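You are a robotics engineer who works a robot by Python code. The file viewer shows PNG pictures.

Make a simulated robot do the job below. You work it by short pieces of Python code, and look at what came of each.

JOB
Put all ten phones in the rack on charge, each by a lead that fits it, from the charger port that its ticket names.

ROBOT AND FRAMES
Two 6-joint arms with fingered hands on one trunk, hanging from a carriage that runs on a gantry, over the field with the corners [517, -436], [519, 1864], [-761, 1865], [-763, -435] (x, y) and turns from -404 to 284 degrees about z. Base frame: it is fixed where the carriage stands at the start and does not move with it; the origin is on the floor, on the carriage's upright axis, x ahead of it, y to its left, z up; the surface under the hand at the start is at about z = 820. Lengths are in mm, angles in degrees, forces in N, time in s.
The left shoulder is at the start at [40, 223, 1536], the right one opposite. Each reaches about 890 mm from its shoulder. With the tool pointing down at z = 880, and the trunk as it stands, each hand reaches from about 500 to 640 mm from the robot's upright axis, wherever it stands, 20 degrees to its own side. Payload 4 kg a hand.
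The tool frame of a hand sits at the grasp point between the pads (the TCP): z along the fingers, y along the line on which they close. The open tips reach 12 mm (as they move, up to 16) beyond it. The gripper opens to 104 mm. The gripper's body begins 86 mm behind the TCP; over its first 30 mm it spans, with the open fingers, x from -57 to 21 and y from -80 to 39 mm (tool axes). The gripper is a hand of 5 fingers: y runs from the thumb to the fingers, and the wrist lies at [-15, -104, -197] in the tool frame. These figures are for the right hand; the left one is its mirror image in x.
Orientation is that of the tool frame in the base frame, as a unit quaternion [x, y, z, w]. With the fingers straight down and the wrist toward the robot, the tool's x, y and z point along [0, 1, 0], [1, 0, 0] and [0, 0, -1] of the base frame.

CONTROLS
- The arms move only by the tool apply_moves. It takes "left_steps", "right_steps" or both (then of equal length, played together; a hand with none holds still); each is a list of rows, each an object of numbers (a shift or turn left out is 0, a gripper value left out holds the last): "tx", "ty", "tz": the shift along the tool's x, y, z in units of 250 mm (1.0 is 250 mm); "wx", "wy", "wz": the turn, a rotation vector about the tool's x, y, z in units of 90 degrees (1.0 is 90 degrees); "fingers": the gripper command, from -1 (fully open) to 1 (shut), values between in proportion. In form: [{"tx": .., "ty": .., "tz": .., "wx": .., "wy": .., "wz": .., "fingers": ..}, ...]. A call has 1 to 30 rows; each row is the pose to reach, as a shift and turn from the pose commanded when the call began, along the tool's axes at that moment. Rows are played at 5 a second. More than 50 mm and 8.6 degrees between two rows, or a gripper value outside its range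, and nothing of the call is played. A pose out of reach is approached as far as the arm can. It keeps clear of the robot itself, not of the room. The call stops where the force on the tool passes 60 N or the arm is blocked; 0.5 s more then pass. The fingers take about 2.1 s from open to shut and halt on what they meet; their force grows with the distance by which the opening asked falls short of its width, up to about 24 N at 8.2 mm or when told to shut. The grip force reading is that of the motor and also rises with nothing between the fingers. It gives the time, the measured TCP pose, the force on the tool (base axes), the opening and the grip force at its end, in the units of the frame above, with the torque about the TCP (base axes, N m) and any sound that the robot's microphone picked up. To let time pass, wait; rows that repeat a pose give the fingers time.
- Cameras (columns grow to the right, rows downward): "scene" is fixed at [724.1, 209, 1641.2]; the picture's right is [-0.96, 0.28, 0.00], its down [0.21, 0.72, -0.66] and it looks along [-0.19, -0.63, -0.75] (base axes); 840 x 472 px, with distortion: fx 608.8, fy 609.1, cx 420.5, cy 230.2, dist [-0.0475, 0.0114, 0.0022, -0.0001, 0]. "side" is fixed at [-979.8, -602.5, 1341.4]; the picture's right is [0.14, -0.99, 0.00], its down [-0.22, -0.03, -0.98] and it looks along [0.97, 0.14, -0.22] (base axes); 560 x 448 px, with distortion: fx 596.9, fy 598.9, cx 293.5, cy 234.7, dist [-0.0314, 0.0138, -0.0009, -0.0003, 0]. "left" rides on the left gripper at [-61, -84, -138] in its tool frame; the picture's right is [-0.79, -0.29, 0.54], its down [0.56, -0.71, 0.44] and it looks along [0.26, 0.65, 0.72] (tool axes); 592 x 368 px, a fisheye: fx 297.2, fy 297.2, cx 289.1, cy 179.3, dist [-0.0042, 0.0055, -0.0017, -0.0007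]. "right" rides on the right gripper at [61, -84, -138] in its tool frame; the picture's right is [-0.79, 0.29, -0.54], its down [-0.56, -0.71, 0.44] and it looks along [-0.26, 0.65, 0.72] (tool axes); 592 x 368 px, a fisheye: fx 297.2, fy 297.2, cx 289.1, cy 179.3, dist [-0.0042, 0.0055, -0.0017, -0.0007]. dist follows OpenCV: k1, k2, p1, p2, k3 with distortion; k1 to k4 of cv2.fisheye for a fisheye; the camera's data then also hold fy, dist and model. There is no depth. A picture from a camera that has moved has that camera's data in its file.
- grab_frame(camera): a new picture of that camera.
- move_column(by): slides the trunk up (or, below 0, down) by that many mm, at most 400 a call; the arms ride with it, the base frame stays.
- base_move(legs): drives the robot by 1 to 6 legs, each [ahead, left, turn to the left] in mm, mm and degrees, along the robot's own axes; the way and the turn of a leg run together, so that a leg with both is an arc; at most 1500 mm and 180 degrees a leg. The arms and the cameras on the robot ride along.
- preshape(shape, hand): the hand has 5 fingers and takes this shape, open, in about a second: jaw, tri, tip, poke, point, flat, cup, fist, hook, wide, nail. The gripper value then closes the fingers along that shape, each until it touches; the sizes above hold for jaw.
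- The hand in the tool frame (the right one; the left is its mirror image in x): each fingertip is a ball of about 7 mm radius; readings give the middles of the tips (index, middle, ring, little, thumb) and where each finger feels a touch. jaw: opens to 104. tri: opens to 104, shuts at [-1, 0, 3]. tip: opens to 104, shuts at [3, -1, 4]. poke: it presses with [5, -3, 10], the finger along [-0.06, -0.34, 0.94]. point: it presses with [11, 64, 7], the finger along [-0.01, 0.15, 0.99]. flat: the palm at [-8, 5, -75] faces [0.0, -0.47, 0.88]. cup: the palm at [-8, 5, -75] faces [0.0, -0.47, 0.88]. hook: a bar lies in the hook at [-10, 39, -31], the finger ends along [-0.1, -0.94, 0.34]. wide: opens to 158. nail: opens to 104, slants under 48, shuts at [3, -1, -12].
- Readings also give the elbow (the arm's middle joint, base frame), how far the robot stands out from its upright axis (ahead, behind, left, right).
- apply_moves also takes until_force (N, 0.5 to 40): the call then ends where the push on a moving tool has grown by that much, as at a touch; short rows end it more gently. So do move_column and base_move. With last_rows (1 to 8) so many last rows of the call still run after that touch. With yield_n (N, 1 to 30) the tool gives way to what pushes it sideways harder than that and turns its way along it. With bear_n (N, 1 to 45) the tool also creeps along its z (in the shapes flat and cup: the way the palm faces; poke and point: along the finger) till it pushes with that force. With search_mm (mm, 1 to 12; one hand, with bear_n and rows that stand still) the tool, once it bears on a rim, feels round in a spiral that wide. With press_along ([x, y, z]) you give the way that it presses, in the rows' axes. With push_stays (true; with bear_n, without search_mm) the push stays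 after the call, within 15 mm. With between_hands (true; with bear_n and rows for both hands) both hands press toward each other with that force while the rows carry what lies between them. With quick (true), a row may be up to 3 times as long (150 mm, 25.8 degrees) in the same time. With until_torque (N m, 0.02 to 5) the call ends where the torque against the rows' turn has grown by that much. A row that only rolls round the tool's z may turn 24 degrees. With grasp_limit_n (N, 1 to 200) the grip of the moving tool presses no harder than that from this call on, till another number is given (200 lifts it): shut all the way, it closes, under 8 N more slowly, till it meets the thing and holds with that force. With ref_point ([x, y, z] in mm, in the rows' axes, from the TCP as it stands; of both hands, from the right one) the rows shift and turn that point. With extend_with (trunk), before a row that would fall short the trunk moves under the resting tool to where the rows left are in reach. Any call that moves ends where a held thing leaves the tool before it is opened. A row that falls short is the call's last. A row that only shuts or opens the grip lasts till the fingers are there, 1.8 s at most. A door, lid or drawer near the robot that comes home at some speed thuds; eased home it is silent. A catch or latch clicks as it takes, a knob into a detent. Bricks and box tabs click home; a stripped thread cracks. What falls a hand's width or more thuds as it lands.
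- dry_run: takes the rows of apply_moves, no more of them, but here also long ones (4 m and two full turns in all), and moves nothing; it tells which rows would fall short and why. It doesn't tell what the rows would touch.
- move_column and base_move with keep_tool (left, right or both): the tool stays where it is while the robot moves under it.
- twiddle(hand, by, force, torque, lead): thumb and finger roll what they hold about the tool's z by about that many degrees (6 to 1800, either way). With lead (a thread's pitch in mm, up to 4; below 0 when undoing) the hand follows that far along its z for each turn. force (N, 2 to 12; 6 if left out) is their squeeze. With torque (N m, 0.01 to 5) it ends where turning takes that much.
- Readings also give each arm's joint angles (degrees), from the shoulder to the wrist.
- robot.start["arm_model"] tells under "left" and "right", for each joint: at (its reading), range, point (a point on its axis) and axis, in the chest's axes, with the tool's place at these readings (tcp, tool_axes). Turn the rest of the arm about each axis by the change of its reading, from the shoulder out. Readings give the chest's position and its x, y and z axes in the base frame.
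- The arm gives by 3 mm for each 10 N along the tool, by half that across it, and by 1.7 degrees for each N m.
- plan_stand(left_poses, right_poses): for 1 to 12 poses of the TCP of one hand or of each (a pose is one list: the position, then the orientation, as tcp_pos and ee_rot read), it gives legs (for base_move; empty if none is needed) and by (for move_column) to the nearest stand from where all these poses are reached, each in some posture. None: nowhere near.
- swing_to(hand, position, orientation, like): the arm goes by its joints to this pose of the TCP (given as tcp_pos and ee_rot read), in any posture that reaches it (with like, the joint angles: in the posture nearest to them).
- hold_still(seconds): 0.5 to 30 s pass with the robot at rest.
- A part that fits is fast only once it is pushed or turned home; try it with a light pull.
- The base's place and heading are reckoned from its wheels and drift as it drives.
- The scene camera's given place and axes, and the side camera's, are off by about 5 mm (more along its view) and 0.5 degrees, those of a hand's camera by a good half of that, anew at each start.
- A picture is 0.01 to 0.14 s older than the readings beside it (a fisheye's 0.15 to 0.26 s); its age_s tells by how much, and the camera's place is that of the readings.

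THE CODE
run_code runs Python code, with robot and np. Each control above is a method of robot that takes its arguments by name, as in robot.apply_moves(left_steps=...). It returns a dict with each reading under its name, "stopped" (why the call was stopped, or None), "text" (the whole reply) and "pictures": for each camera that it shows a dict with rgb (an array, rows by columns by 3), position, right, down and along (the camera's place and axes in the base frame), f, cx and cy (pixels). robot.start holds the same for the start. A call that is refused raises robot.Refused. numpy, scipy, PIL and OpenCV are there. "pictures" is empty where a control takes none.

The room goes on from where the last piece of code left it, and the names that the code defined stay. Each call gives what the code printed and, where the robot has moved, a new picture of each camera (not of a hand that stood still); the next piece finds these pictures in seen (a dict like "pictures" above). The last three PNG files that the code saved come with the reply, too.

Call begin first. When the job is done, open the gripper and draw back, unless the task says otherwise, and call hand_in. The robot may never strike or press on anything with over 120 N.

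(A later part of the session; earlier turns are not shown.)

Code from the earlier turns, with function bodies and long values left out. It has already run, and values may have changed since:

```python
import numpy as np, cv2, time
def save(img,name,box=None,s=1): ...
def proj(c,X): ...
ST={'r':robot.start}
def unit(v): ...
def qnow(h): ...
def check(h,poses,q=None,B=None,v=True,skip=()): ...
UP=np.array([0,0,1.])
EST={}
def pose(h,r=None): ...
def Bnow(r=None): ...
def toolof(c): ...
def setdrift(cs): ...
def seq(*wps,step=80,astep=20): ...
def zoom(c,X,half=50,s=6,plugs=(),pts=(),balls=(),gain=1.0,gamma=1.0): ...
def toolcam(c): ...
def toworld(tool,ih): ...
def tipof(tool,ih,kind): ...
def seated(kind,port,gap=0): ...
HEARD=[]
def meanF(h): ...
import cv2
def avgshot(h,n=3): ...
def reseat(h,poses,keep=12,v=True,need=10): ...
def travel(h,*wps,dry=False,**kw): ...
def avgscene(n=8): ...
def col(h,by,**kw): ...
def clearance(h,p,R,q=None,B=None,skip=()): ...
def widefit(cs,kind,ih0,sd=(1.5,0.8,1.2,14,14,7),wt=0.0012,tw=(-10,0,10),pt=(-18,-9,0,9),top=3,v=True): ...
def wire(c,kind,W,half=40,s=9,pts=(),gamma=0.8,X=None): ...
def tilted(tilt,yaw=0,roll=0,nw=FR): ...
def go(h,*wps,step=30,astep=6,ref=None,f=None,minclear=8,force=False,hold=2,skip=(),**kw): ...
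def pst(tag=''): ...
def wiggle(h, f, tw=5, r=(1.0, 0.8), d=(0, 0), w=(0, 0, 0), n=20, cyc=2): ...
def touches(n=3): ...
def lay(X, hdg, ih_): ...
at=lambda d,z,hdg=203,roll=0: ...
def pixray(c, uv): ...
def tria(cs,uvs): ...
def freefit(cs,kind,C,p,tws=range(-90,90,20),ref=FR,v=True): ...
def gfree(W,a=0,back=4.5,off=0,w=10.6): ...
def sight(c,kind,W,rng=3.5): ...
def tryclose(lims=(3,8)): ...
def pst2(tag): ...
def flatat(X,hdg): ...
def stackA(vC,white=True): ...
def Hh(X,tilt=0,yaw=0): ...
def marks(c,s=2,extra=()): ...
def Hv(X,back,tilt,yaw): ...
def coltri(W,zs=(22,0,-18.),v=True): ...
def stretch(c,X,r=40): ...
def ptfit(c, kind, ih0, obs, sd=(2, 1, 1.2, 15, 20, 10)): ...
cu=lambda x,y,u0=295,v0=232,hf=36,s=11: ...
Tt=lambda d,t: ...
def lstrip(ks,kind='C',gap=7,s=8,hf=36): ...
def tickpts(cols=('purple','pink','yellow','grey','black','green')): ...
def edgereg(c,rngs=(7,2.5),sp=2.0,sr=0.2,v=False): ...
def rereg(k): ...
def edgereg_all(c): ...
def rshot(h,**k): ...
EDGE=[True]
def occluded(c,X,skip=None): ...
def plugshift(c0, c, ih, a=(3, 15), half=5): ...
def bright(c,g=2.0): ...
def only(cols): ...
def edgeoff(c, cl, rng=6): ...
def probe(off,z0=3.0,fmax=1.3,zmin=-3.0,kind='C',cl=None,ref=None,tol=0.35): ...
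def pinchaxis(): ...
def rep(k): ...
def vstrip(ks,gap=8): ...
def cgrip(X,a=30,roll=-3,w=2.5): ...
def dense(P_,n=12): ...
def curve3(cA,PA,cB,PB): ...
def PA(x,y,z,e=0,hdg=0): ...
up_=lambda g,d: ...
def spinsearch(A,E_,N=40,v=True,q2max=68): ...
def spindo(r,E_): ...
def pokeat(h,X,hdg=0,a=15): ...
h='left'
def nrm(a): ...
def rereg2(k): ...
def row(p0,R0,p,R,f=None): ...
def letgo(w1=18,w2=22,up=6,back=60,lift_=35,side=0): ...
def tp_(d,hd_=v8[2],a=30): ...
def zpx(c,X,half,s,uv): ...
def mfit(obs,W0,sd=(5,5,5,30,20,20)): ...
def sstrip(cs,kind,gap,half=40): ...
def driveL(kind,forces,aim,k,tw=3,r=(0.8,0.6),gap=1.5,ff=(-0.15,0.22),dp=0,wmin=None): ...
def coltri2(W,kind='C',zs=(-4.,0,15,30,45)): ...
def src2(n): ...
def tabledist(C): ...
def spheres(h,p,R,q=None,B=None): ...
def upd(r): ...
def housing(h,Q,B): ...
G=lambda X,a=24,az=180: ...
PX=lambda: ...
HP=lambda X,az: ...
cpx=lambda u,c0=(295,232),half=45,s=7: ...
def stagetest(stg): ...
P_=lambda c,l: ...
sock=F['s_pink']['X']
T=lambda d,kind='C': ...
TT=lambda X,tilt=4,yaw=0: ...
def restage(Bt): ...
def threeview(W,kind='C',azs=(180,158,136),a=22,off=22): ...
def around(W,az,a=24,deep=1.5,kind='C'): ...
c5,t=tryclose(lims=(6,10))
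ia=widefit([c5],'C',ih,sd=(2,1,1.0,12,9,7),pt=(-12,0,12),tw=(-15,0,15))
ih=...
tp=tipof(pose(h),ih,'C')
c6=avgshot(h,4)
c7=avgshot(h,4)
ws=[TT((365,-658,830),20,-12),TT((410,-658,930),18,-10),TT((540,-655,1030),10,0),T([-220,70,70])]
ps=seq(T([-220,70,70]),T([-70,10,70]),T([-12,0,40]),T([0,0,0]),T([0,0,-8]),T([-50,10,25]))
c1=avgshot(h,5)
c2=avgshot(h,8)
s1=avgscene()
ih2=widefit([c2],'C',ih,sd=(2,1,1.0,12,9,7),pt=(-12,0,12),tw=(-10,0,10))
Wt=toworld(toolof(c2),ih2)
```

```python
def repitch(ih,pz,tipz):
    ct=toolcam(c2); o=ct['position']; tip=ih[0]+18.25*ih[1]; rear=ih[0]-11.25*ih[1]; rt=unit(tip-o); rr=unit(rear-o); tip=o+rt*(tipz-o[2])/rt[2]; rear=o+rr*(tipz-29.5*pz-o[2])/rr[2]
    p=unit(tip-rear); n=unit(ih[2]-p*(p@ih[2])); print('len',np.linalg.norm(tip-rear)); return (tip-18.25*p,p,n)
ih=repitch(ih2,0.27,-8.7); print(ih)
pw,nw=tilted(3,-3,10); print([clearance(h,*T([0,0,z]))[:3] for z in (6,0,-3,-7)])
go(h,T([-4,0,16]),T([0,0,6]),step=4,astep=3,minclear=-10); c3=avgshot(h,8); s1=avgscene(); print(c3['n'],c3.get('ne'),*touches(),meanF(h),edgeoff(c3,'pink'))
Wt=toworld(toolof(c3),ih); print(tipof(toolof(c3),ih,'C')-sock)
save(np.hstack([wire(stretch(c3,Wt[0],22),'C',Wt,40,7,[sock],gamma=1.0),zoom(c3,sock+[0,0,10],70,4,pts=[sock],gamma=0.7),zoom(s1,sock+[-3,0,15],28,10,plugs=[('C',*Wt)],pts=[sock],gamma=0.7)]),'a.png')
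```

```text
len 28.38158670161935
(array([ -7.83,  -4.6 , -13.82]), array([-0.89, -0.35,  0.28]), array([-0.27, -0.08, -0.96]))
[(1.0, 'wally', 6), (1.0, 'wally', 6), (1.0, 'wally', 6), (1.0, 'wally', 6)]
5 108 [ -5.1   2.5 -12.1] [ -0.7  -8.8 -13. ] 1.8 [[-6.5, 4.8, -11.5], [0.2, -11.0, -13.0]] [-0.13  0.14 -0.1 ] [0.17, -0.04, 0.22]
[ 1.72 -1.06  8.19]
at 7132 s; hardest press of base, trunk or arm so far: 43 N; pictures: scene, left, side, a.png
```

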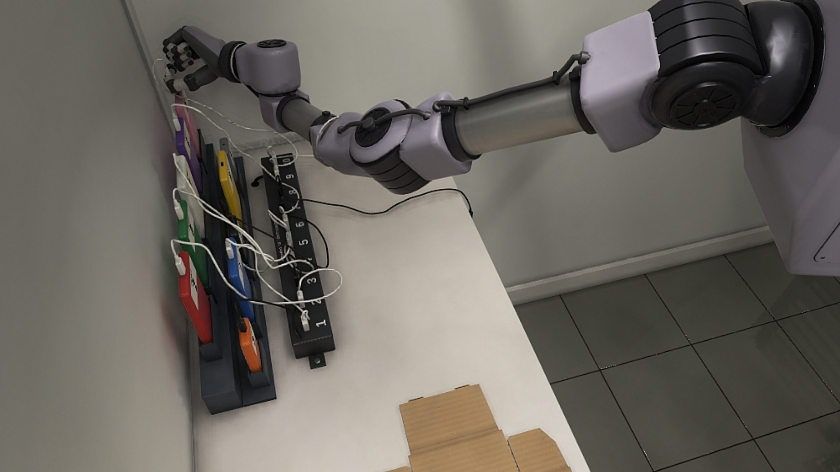

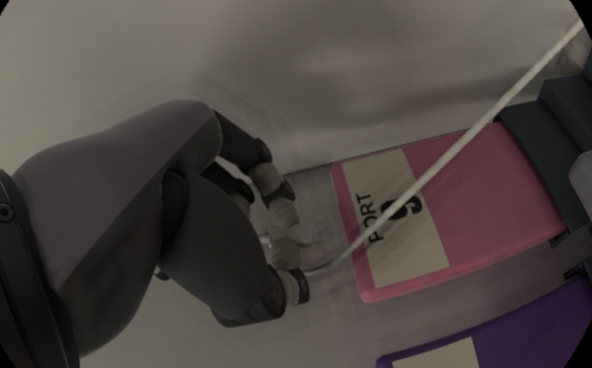

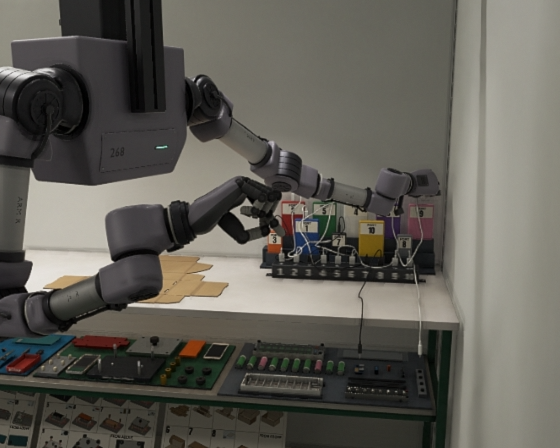

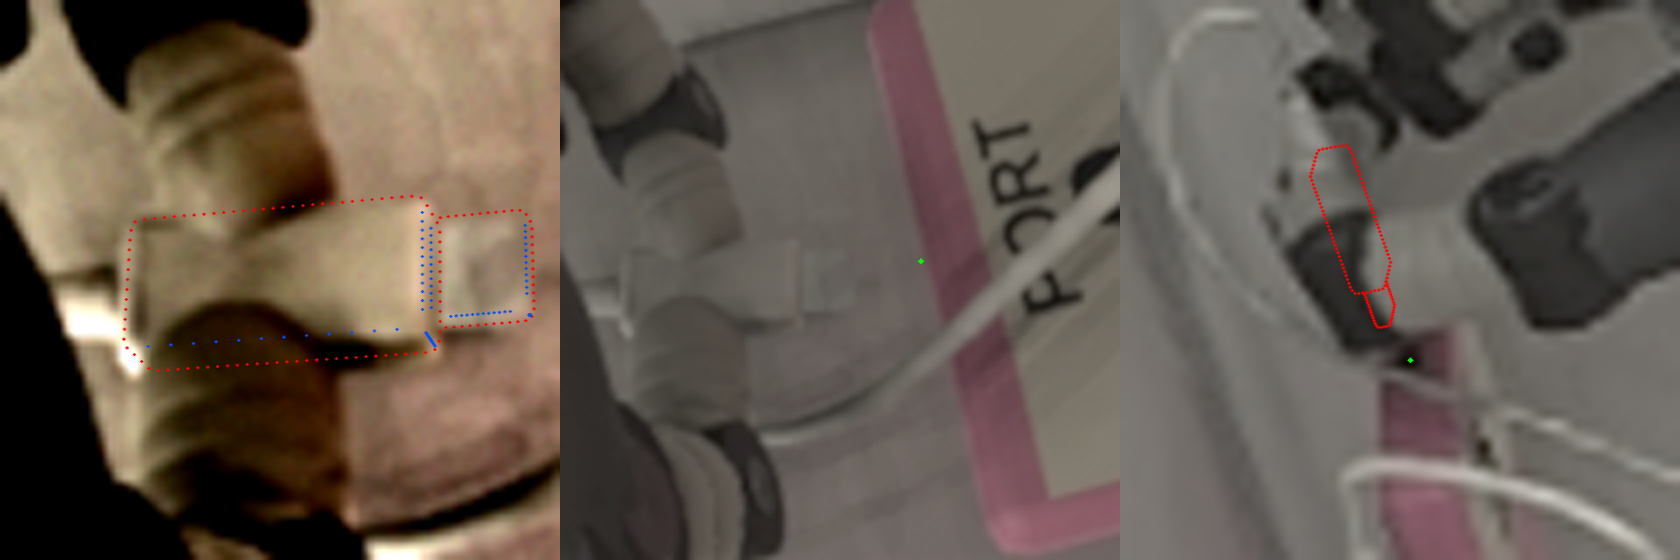

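```python
def nudge(ih,du,dv,c):
    ct=toolcam(c); tip=ih[0]+18.25*ih[1]; o=ct['position']; d=pixray(ct,proj(ct,tip)+np.array([du,dv])); return (ih[0]+o+d*np.linalg.norm(tip-o)-tip,ih[1],ih[2])
ih=nudge(ih,0,1.4,c3); pw,nw=tilted(3,-5,9); print([clearance(h,*T([0,0,z]))[:3] for z in (6,-7)])
n0=len(HEARD); c,d,tot=probe(np.array([0.0,0.2,0]),z0=3.8,cl='pink',tol=0.35,zmin=-3.5); k=pst('landed'); print(ST['r'].get(h+'_touch'))
save(np.hstack([wire(stretch(c,sock+[0,0,14],30),'C',W_,40,9,[sock],gamma=0.9) for W_ in (toworld(toolof(c),ih),seated('C',sock,8)[1:])]),'a.png')
```

```text
[(1.9, 'wally', 6), (1.9, 'wally', 6)]
probe [0.  0.2] at [ 0.8  0.3 -0.7] [(2.7, 0.0), (1.7, -0.3), (1.7, -0.1), (0.7, -0.2), (-0.3, -0.1), (-0.7, 1.8)] d 0.59 F [ 0.2 -0.1] plug [-1.59  0.66] phone [0.15, -0.02, 0.15]
landed pinch [ 3.5 -3.9 22. ] F [-0.1 -0.2  2.4] yaw 1.5 roll 11.6 pitch 20 w 2.4 n 5
[[-5.5, 3.0, -11.6], None, None, None, [-1.9, -9.0, -12.9]]
at 7167 s; hardest press of base, trunk or arm so far: 43 N; pictures: scene, right, left, side, a.png
```

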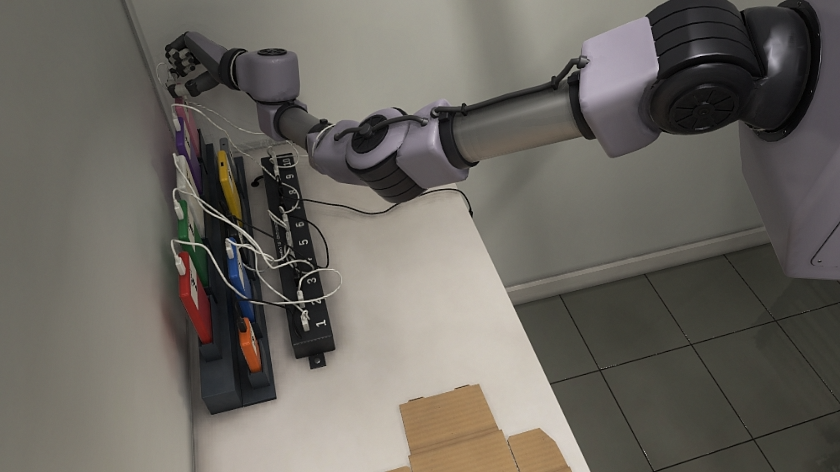

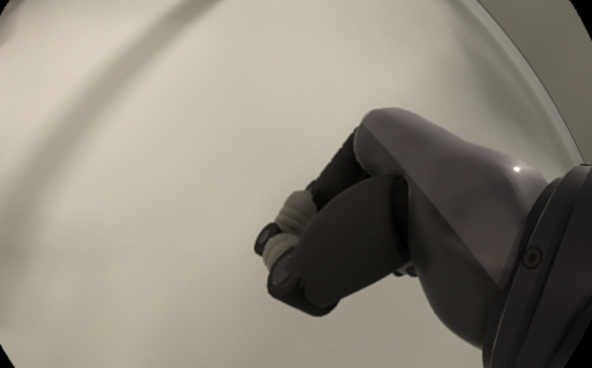

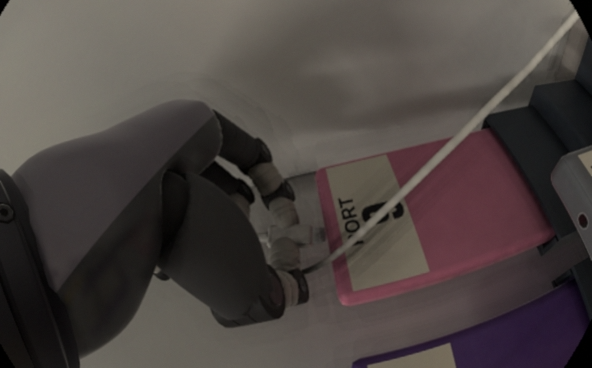

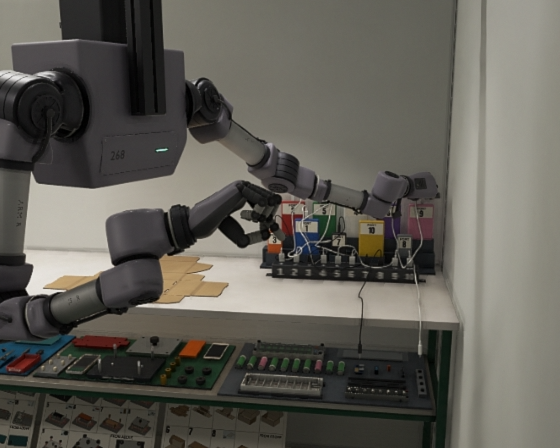

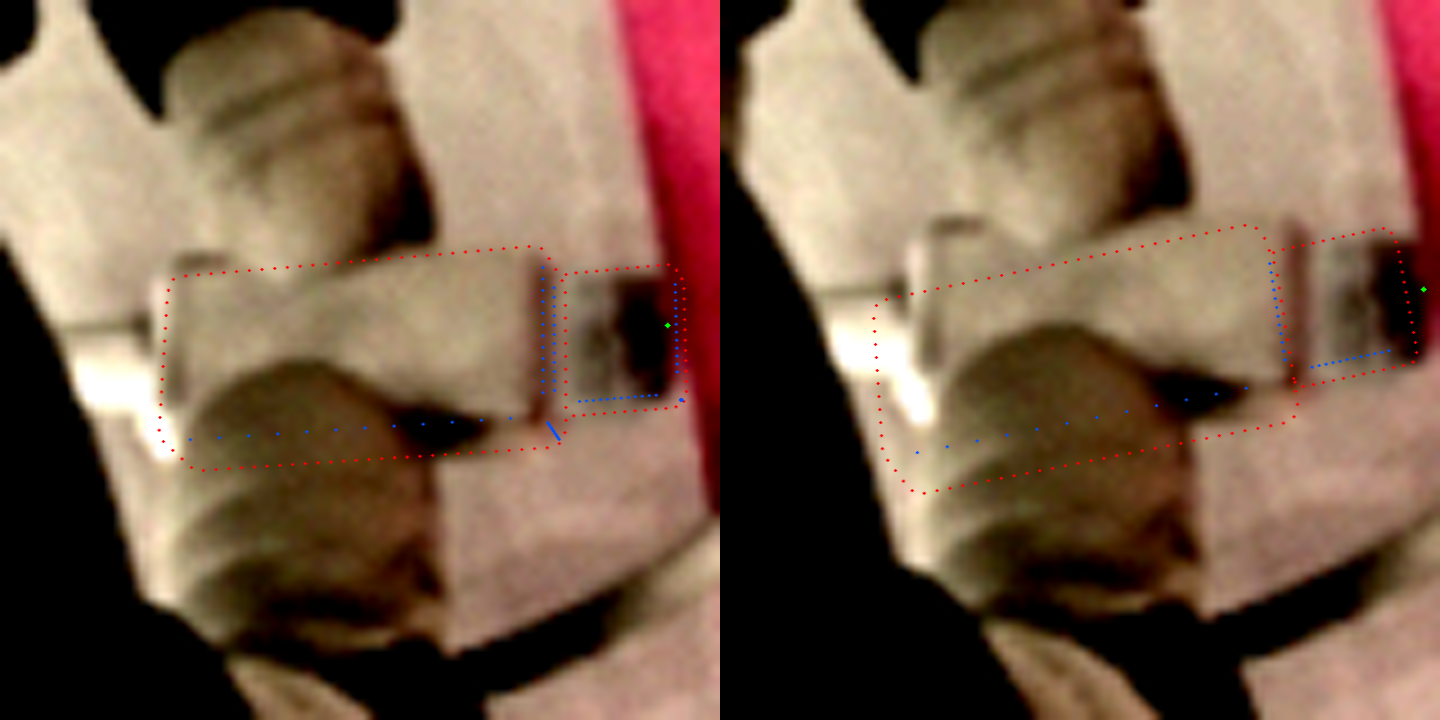

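```python
r_=unit(tipof(toolof(c),ih,'C')-c['position']); rayv=unit([r_[0],r_[1],0]); latv=np.cross(UP,rayv); print(rayv,latv); col(h,-tot); ks=[]
base_=np.array([0.8,0.3,0])
for s_ in (-1.9,1.8,-3.6):
    c,d,tot=probe(base_+s_*rayv,z0=3.0,cl='pink',tol=0.35,zmin=-3.0); ks.append(c)
    if d<-0.3: break
    col(h,-tot)
save(np.hstack([wire(stretch(k,sock+[0,0,14],30),'C',seated('C',sock,8)[1:],40,7,[sock],gamma=0.9) for k in ks]),'a.png'); print(Bnow(),np.round(qnow(h)))
```

```text
[ 0.88 -0.47  0.  ] [ 0.47  0.88 -0.  ]
probe [-0.9  1.2] at [-0.7  0.4 -0.5] [(0.7, 0.1), (0.8, -0.0), (-0.1, 0.6), (-0.5, 2.3)] d 1.04 F [-0.   0.3] plug [-1.36 -0.16] phone [0.11, -0.12, 0.18]
probe [ 2.4 -0.5] at [ 2.6 -0.9 -1.4] [(1.2, 0.3), (0.3, 0.2), (0.2, -0.0), (-0.8, 0.3), (-1.4, 1.5)] d -0.32 F [-0.4 -0.2] plug [-1.39 -0.25] phone [0.07, -0.07, 0.16]
[ 150.68  -71.37 1332.3  -109.95] [ 12.  56.   0.  40. -45. -30.  40.]
at 7208 s; hardest press of base, trunk or arm so far: 43 N; pictures: scene, side, a.png
```

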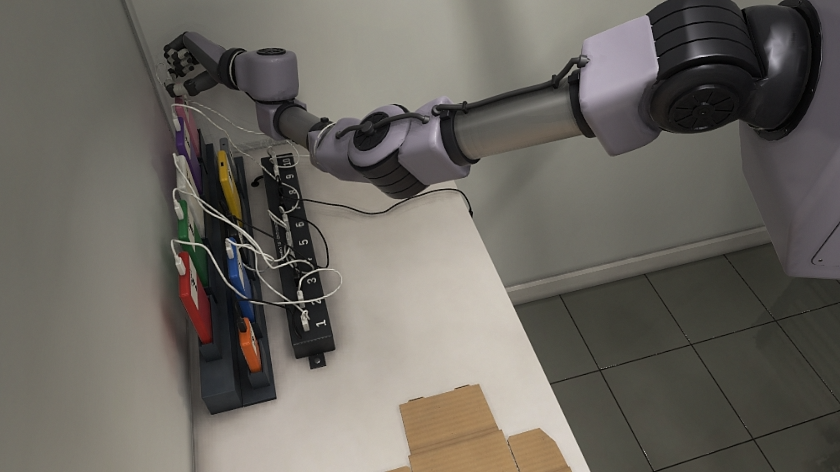

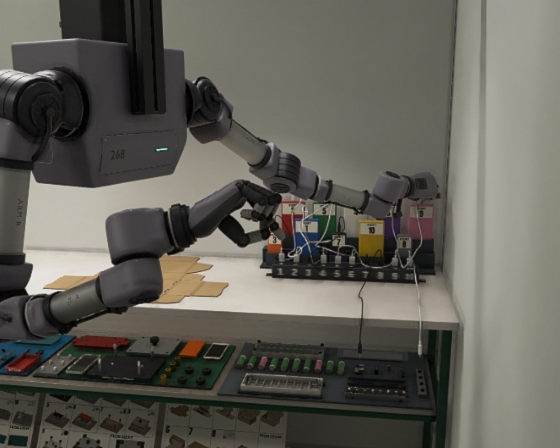

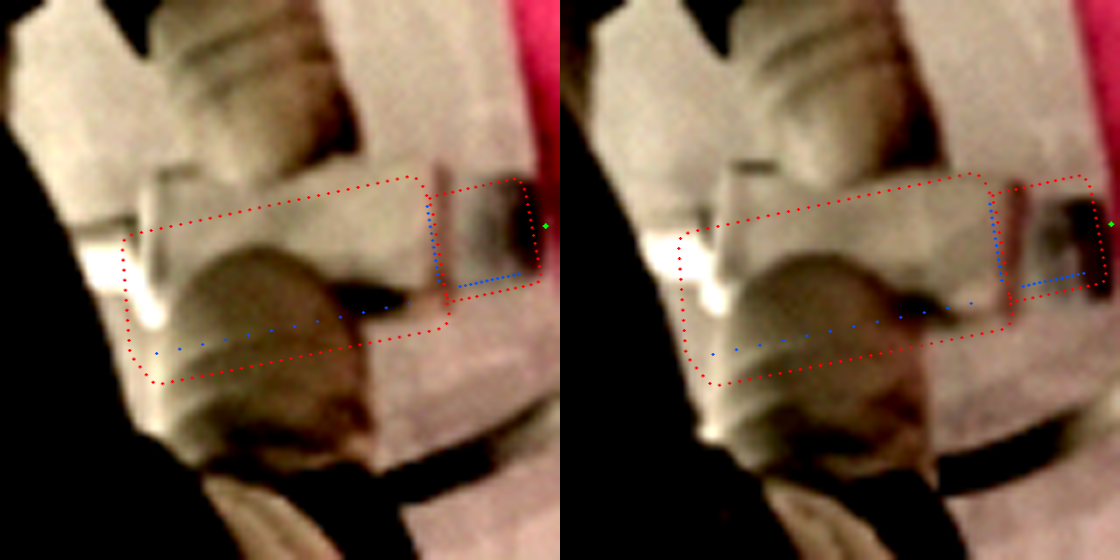

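```python
ks=[]
def rep(k,cl='pink'): print('   ',ST['r'].get(h+'_touch')[::4] if ST['r'].get(h+'_touch') else None,edgeoff(k,cl),np.round(tipof(toolof(k),ih,'C')-sock,1)); ks.append(k)
k=pst('start'); rep(k)
wiggle(h,2.5,tw=2,r=(0.4,0.3),d=(0,-1.0),w=(0,0,0),n=12); k=pst('slide'); rep(k)
wiggle(h,3.0,tw=2,r=(0.4,0.3),d=(0,2.0),w=(-5.5,0,0),n=12); k=pst('up1'); rep(k)
vstrip(ks)
```

```text
start pinch [ 5.9 -4.8 21.4] F [-0.   0.   1.5] yaw 5.1 roll 11.8 pitch 19 w 1.9 n 5
    [[-4.7, 4.1, -11.8], [0.3, -8.2, -13.8]] [0.1, -0.09, 0.17] [ 2.6 -0.9 -1.4]
slide pinch [ 5.3 -5.9 21.2] F [ 0.2 -0.1  2.8] yaw 0.6 roll 15.4 pitch 20 w 1.8 n 5
    [[-5.3, 2.4, -11.7], [1.1, -8.7, -13.1]] [0.04, -0.07, 0.1] [ 2.7 -2.1 -2.2]
up1 pinch [ 5.2 -4.2 21. ] F [-0.4  0.2  2.9] yaw -0.0 roll 9.8 pitch 19 w 1.8 n 5
    [[-4.9, 1.7, -12.1], [0.9, -7.6, -12.5]] [0.02, -0.09, 0.07] [ 2.7 -2.6 -2.6]
at 7216 s; hardest press of base, trunk or arm so far: 43 N; pictures: scene, left, side, a.png
```

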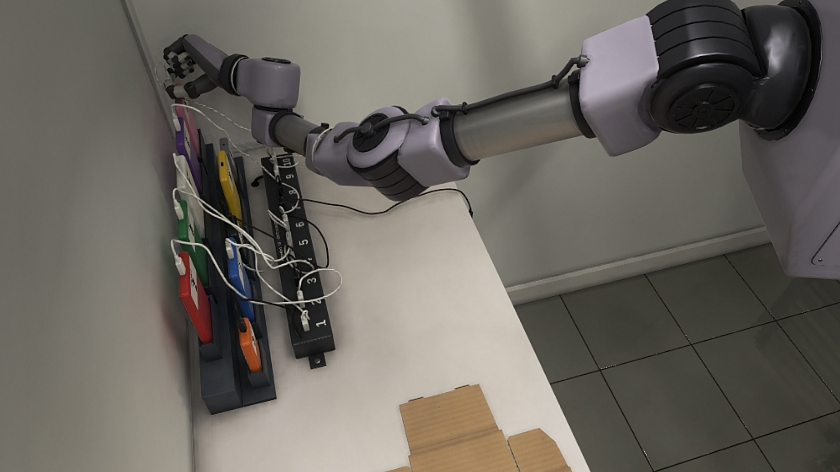

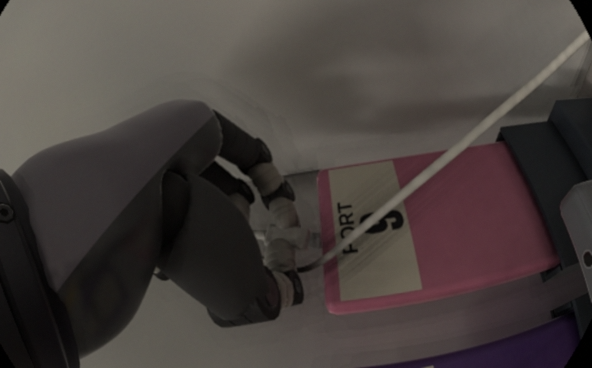

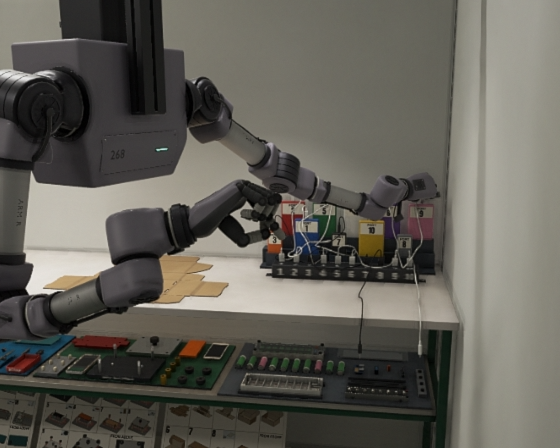

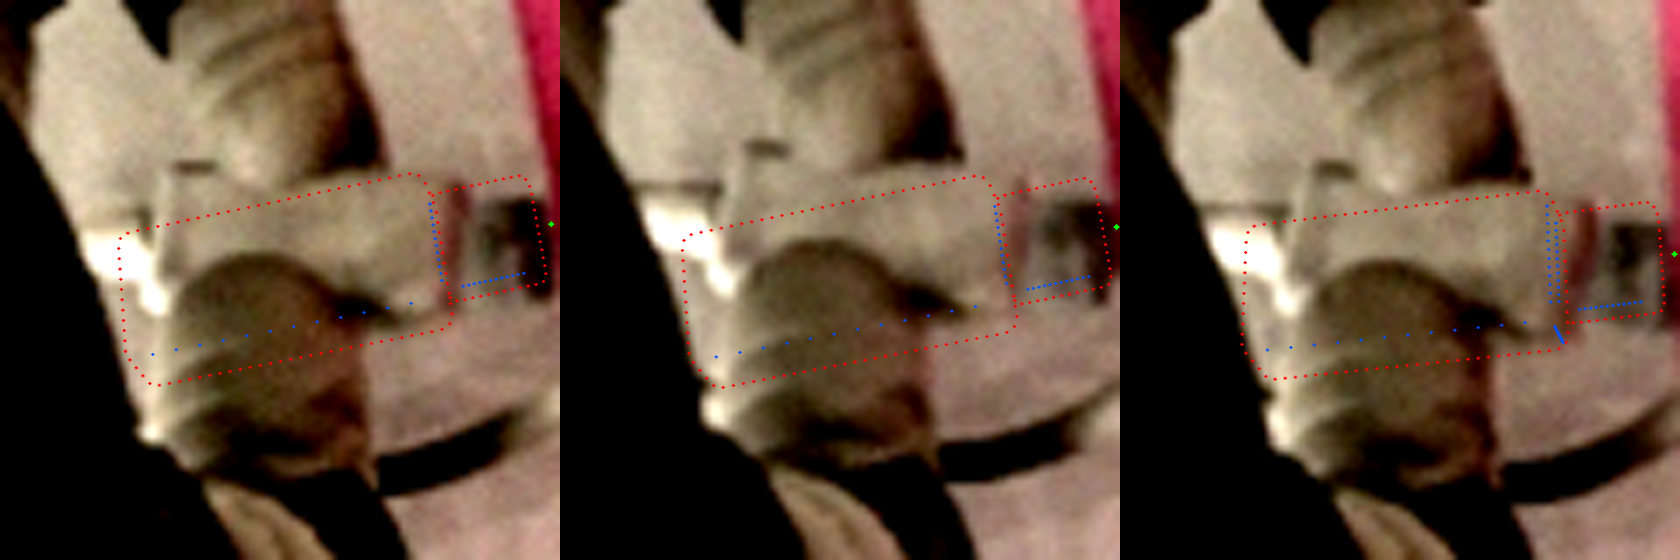

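```python
ks=[]
wiggle(h,3.0,tw=2,r=(0.4,0.3),d=(0,2.6),w=(-3,0,0),n=12); k=pst('up2'); rep(k)
wiggle(h,4.0,tw=3,r=(0.6,0.4),d=(0,2.2),w=(-2,0,0),n=14); k=pst('up3'); rep(k)
vstrip(ks)
```

```text
up2 pinch [ 5.2 -1.3 21. ] F [-0.  -0.5  3. ] yaw 0.1 roll 6.9 pitch 18 w 1.8 n 5
    [[-5.3, 3.2, -11.8], [1.2, -7.9, -13.5]] [0.01, -0.1, 0.11] [ 2.7 -1.  -2.7]
up3 pinch [ 5.4  0.3 20.3] F [-0.1 -0.8  3.9] yaw 0.1 roll 4.7 pitch 19 w 1.8 n 5
    [[-4.6, 2.4, -12.1], [1.4, -7.9, -13.1]] [-0.03, -0.01, 0.04] [ 2.7 -0.3 -3.4]
at 7224 s; hardest press of base, trunk or arm so far: 43 N; pictures: scene, left, side, a.png
```

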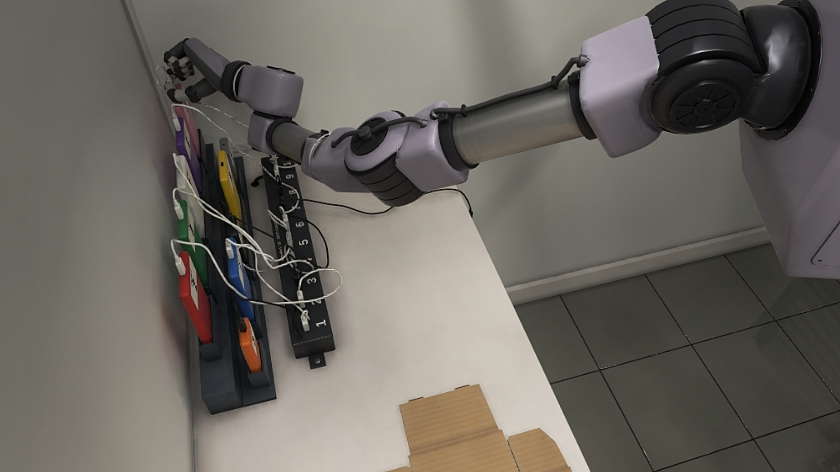

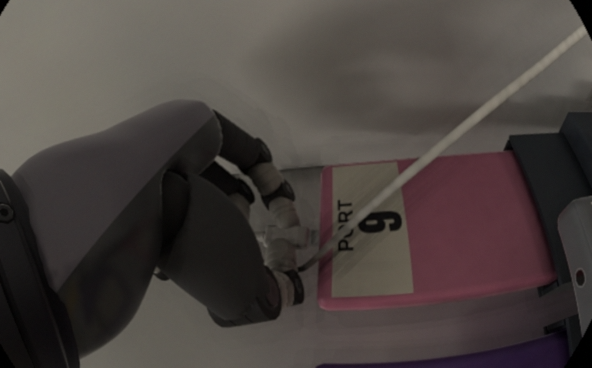

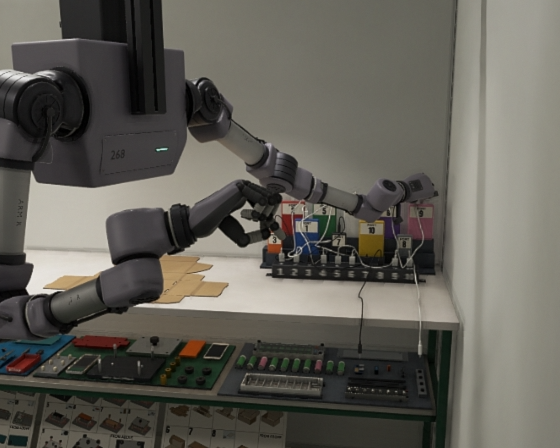

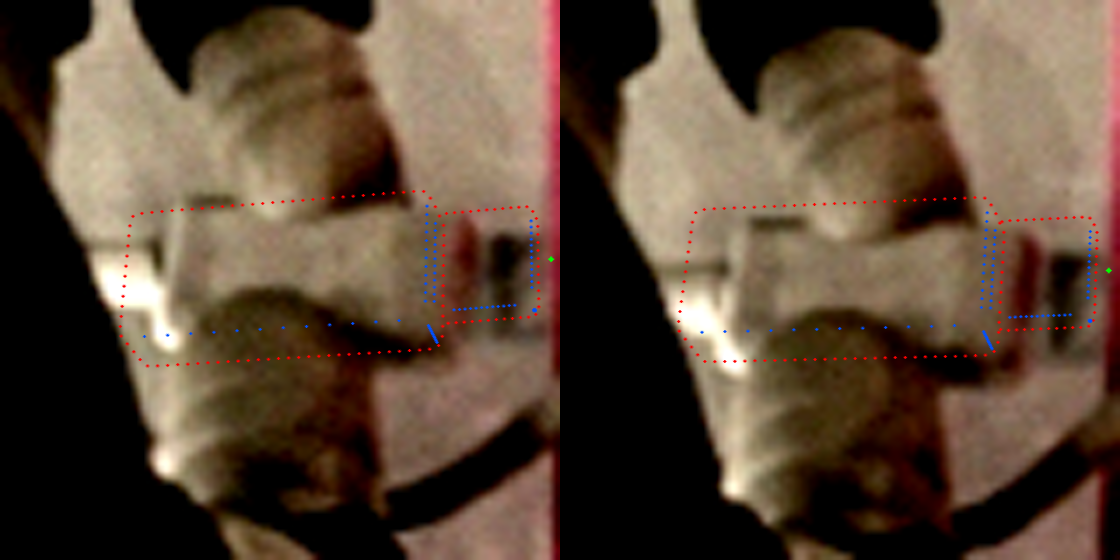

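```python
c=avgshot(h,12); s1=avgscene(); print(edgeoff(c,'pink'),meanF(h))
W_=seated('C',sock,6)[1:]
save(np.hstack([zoom(stretch(c,sock+[0,0,8],30),sock+[0,0,12],40,12,pts=[sock],gamma=0.8),zoom(s1,sock+[0,0,8],24,20,pts=[sock],gamma=0.6)]),'a.png')
```

```text
[-0.07, -0.1, 0.11] [-0.07 -0.33  4.55]
at 7225 s; hardest press of base, trunk or arm so far: 43 N; pictures: scene, side, a.png
```

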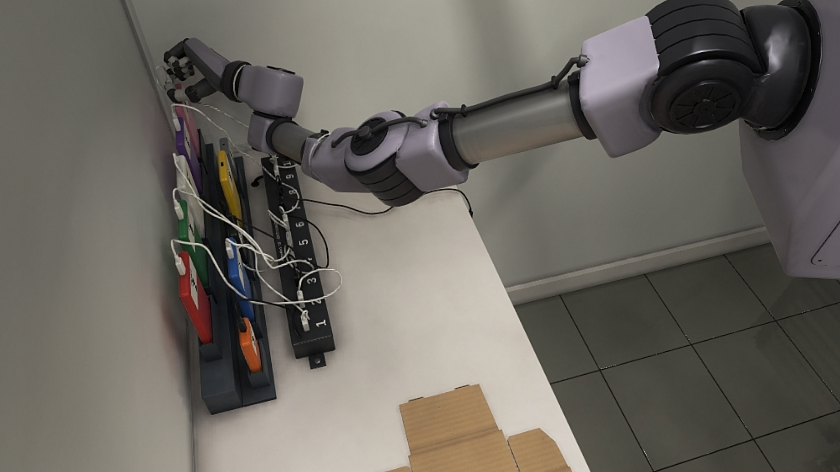

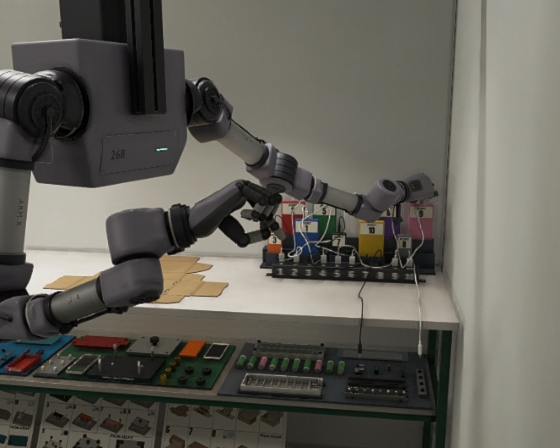

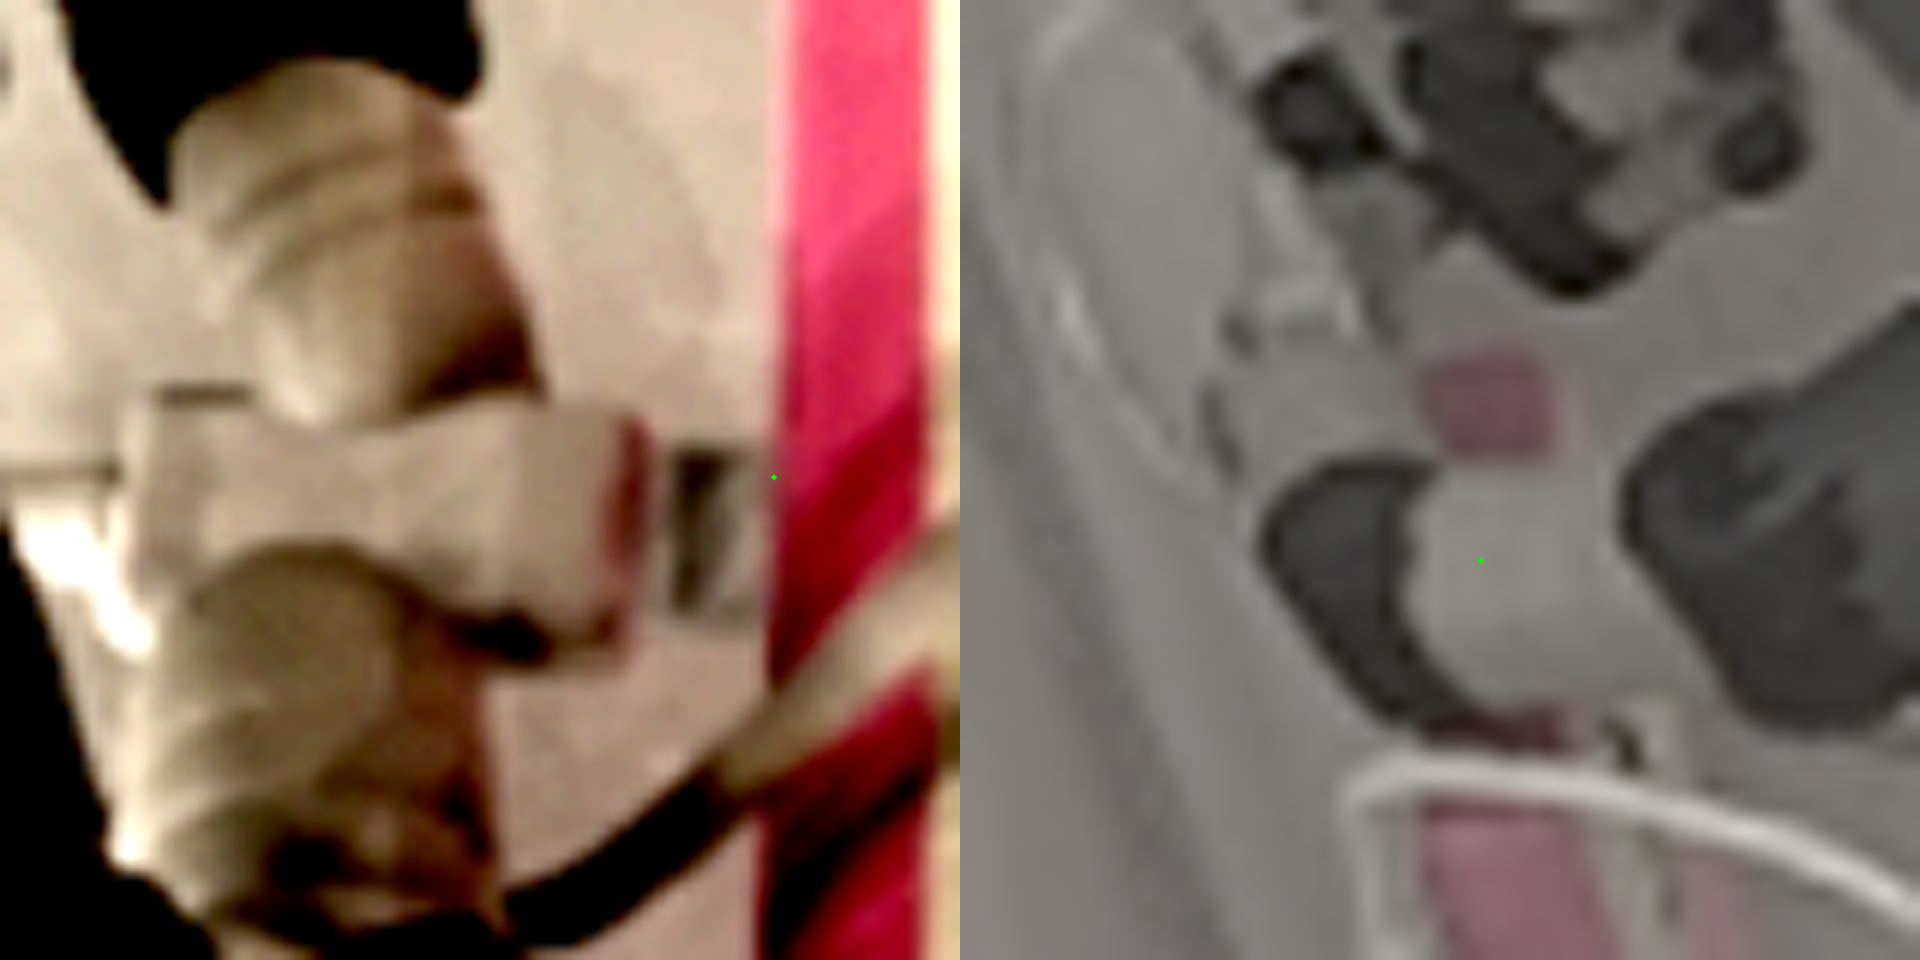

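```python
Wm=toworld(toolof(c),ih); pts=[sock+[x,0,28.5] for x in (-4,0,4,8)]+[sock+[x,y,0] for x in (-7,7) for y in (-30,35)]
im1=zoom(s1,sock+[0,0,12],24,20,pts=pts,gamma=0.6); print(np.round(Wm[0]-11.25*Wm[1]-sock,1))
col(h,9); c2=avgshot(h,12); print(*touches(),edgeoff(c2,'pink'))
Wt=toworld(toolof(c2),ih); save(np.hstack([im1,wire(stretch(c2,Wt[0],22),'C',Wt,40,12,gamma=1.0)]),'a.png')
```

```text
[ 3.6  0.4 26.2]
[ -4.9   3.1 -12.1] [ -0.   -8.4 -13.2] 1.8 [[-5.9, 4.8, -12.4], [1.8, -11.2, -14.8]] [0.04, -0.06, 0.11]
at 7228 s; hardest press of base, trunk or arm so far: 43 N; pictures: scene, right, left, side, a.png
```

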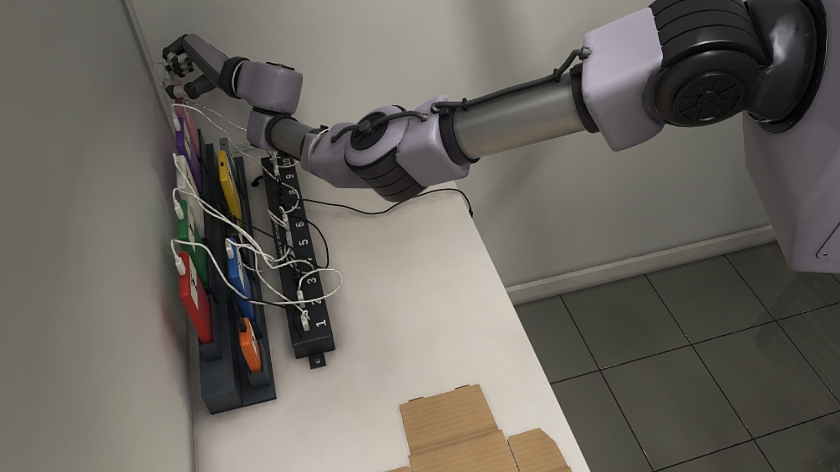

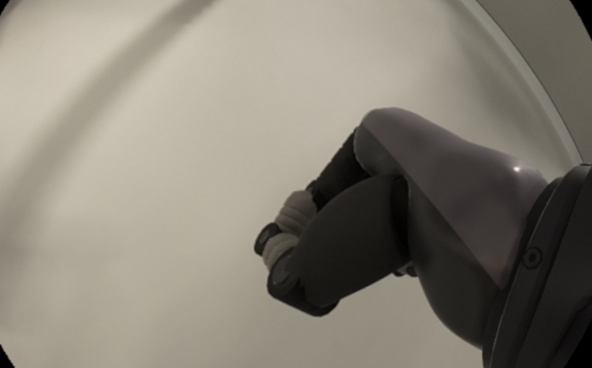

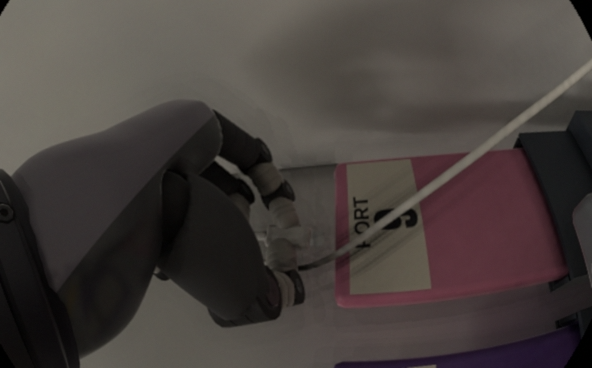

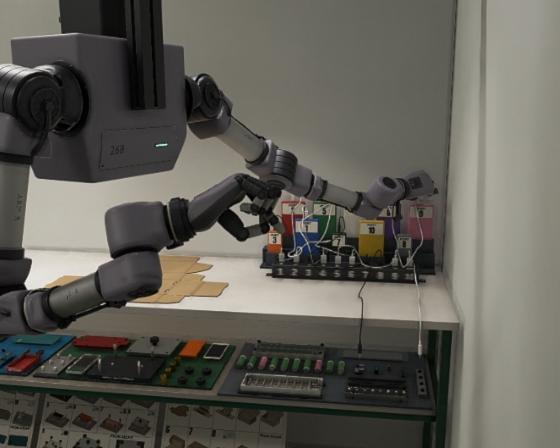

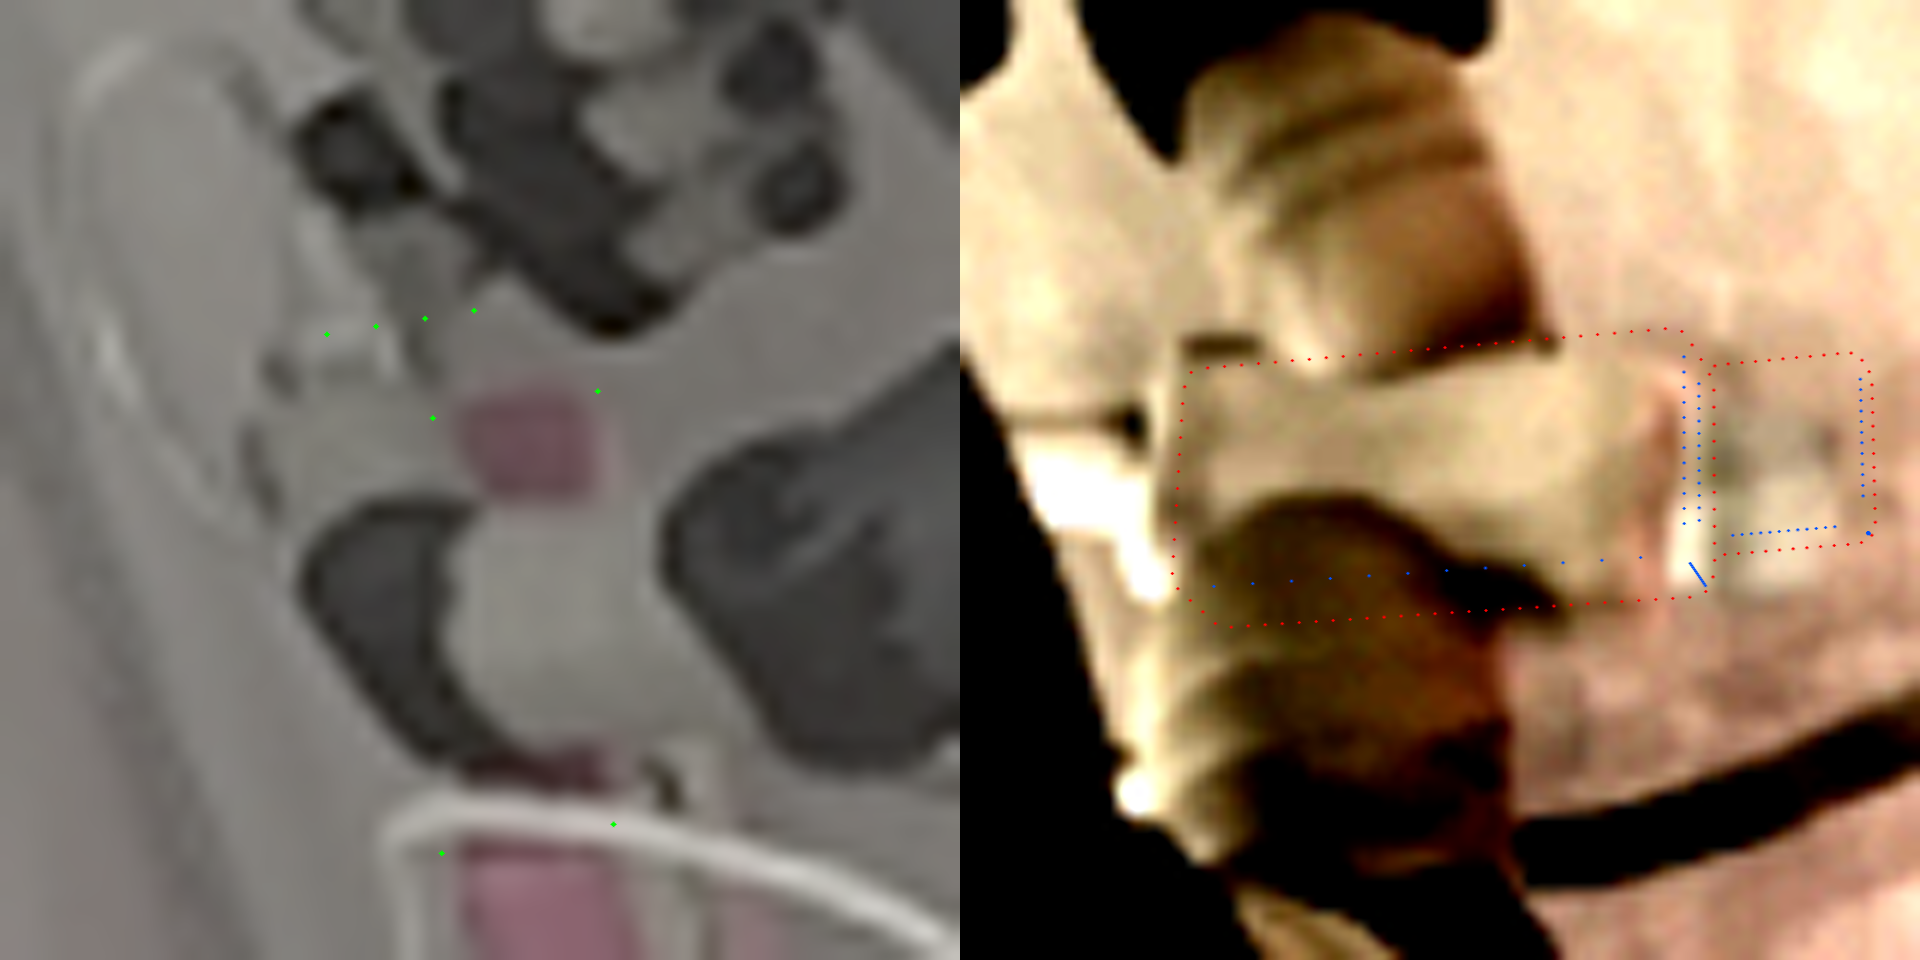

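```python
def refit(ih,c,tip_duv,rear_duv,dt,dr):
    ct=toolcam(c); o=ct['position']; out=[]
    for X,duv,dd in ((ih[0]+18.25*ih[1],tip_duv,dt),(ih[0]-11.25*ih[1],rear_duv,dr)): out.append(o+pixray(ct,proj(ct,X)+np.array(duv,float))*(np.linalg.norm(X-o)+dd))
    p=unit(out[0]-out[1]); print('len',round(np.linalg.norm(out[0]-out[1]),1)); return (out[0]-18.25*p,p,unit(ih[2]-p*(p@ih[2])))
ih=refit(ih,c2,(-2.0,4.2),(-1.8,-2.0),2.0,4.2); print(ih,np.round(tipof(toolof(c2),ih,'C')-sock,1))
Wt=toworld(toolof(c2),ih); im0=wire(stretch(c2,Wt[0],22),'C',Wt,40,7,gamma=1.0)
pw,nw=tilted(2,-3,9); print([clearance(h,*T([0,0,z]))[:3] for z in (6,0,-7)]); go(h,T([0,0,6]),step=3,astep=2,minclear=-10); ks=[]
for s_ in (-0.3,-1.9,1.3):
    c,d,tot=probe(np.array([0,0.4,0])+s_*rayv,z0=3.2,cl='pink',tol=0.35,zmin=-3.0); ks.append(c)
    if d<-0.3: break
    col(h,-tot)
save(np.hstack([im0]+[wire(stretch(k,sock+[0,0,14],30),'C',seated('C',sock,8)[1:],40,7,[sock],gamma=0.9) for k in ks])[:,-1700:],'a.png'); print(Bnow(),np.round(qnow(h)))
```

```text
len 30.5
(array([ -5.9 ,  -3.6 , -11.32]), array([-0.85, -0.46,  0.26]), array([-0.25, -0.08, -0.96])) [5.2 1.8 5.6]
[(4.5, 'wally', 6), (4.5, 'wally', 6), (1.7, 'pink', 10)]
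probe [-0.3  0.5] at [-1.6  0.5 -1.1] [(0.8, -0.0), (0.8, 0.3), (-0.3, 0.2), (-1.1, 1.4)] d -0.1 F [-0.  0.] plug [-0.76 -0.19] phone [0.11, -0.15, 0.01]
probe [-1.7  1.3] at [-1.6  0.5 -1.4] [(1.1, -0.1), (0.1, -0.0), (-0.7, 0.9), (-0.7, 1.0), (-1.4, 1.7)] d -0.21 F [-0.2 -0.1] plug [-1.   -0.18] phone [0.14, -0.21, -0.07]
probe [ 1.1 -0.2] at [ 1.1 -0.2 -1.2] [(1.4, -0.2), (0.3, 0.1), (0.3, 0.1), (-0.7, -0.1), (-1.2, 1.7)] d -0.01 F [-0.1  0.3] plug [-0.93  0.04] phone [0.06, -0.16, -0.02]
[ 150.58  -70.27 1340.3  -109.95] [ 11.  55.   0.  38. -60. -33.  59.]
at 7276 s; hardest press of base, trunk or arm so far: 43 N; pictures: scene, left, side, a.png
```

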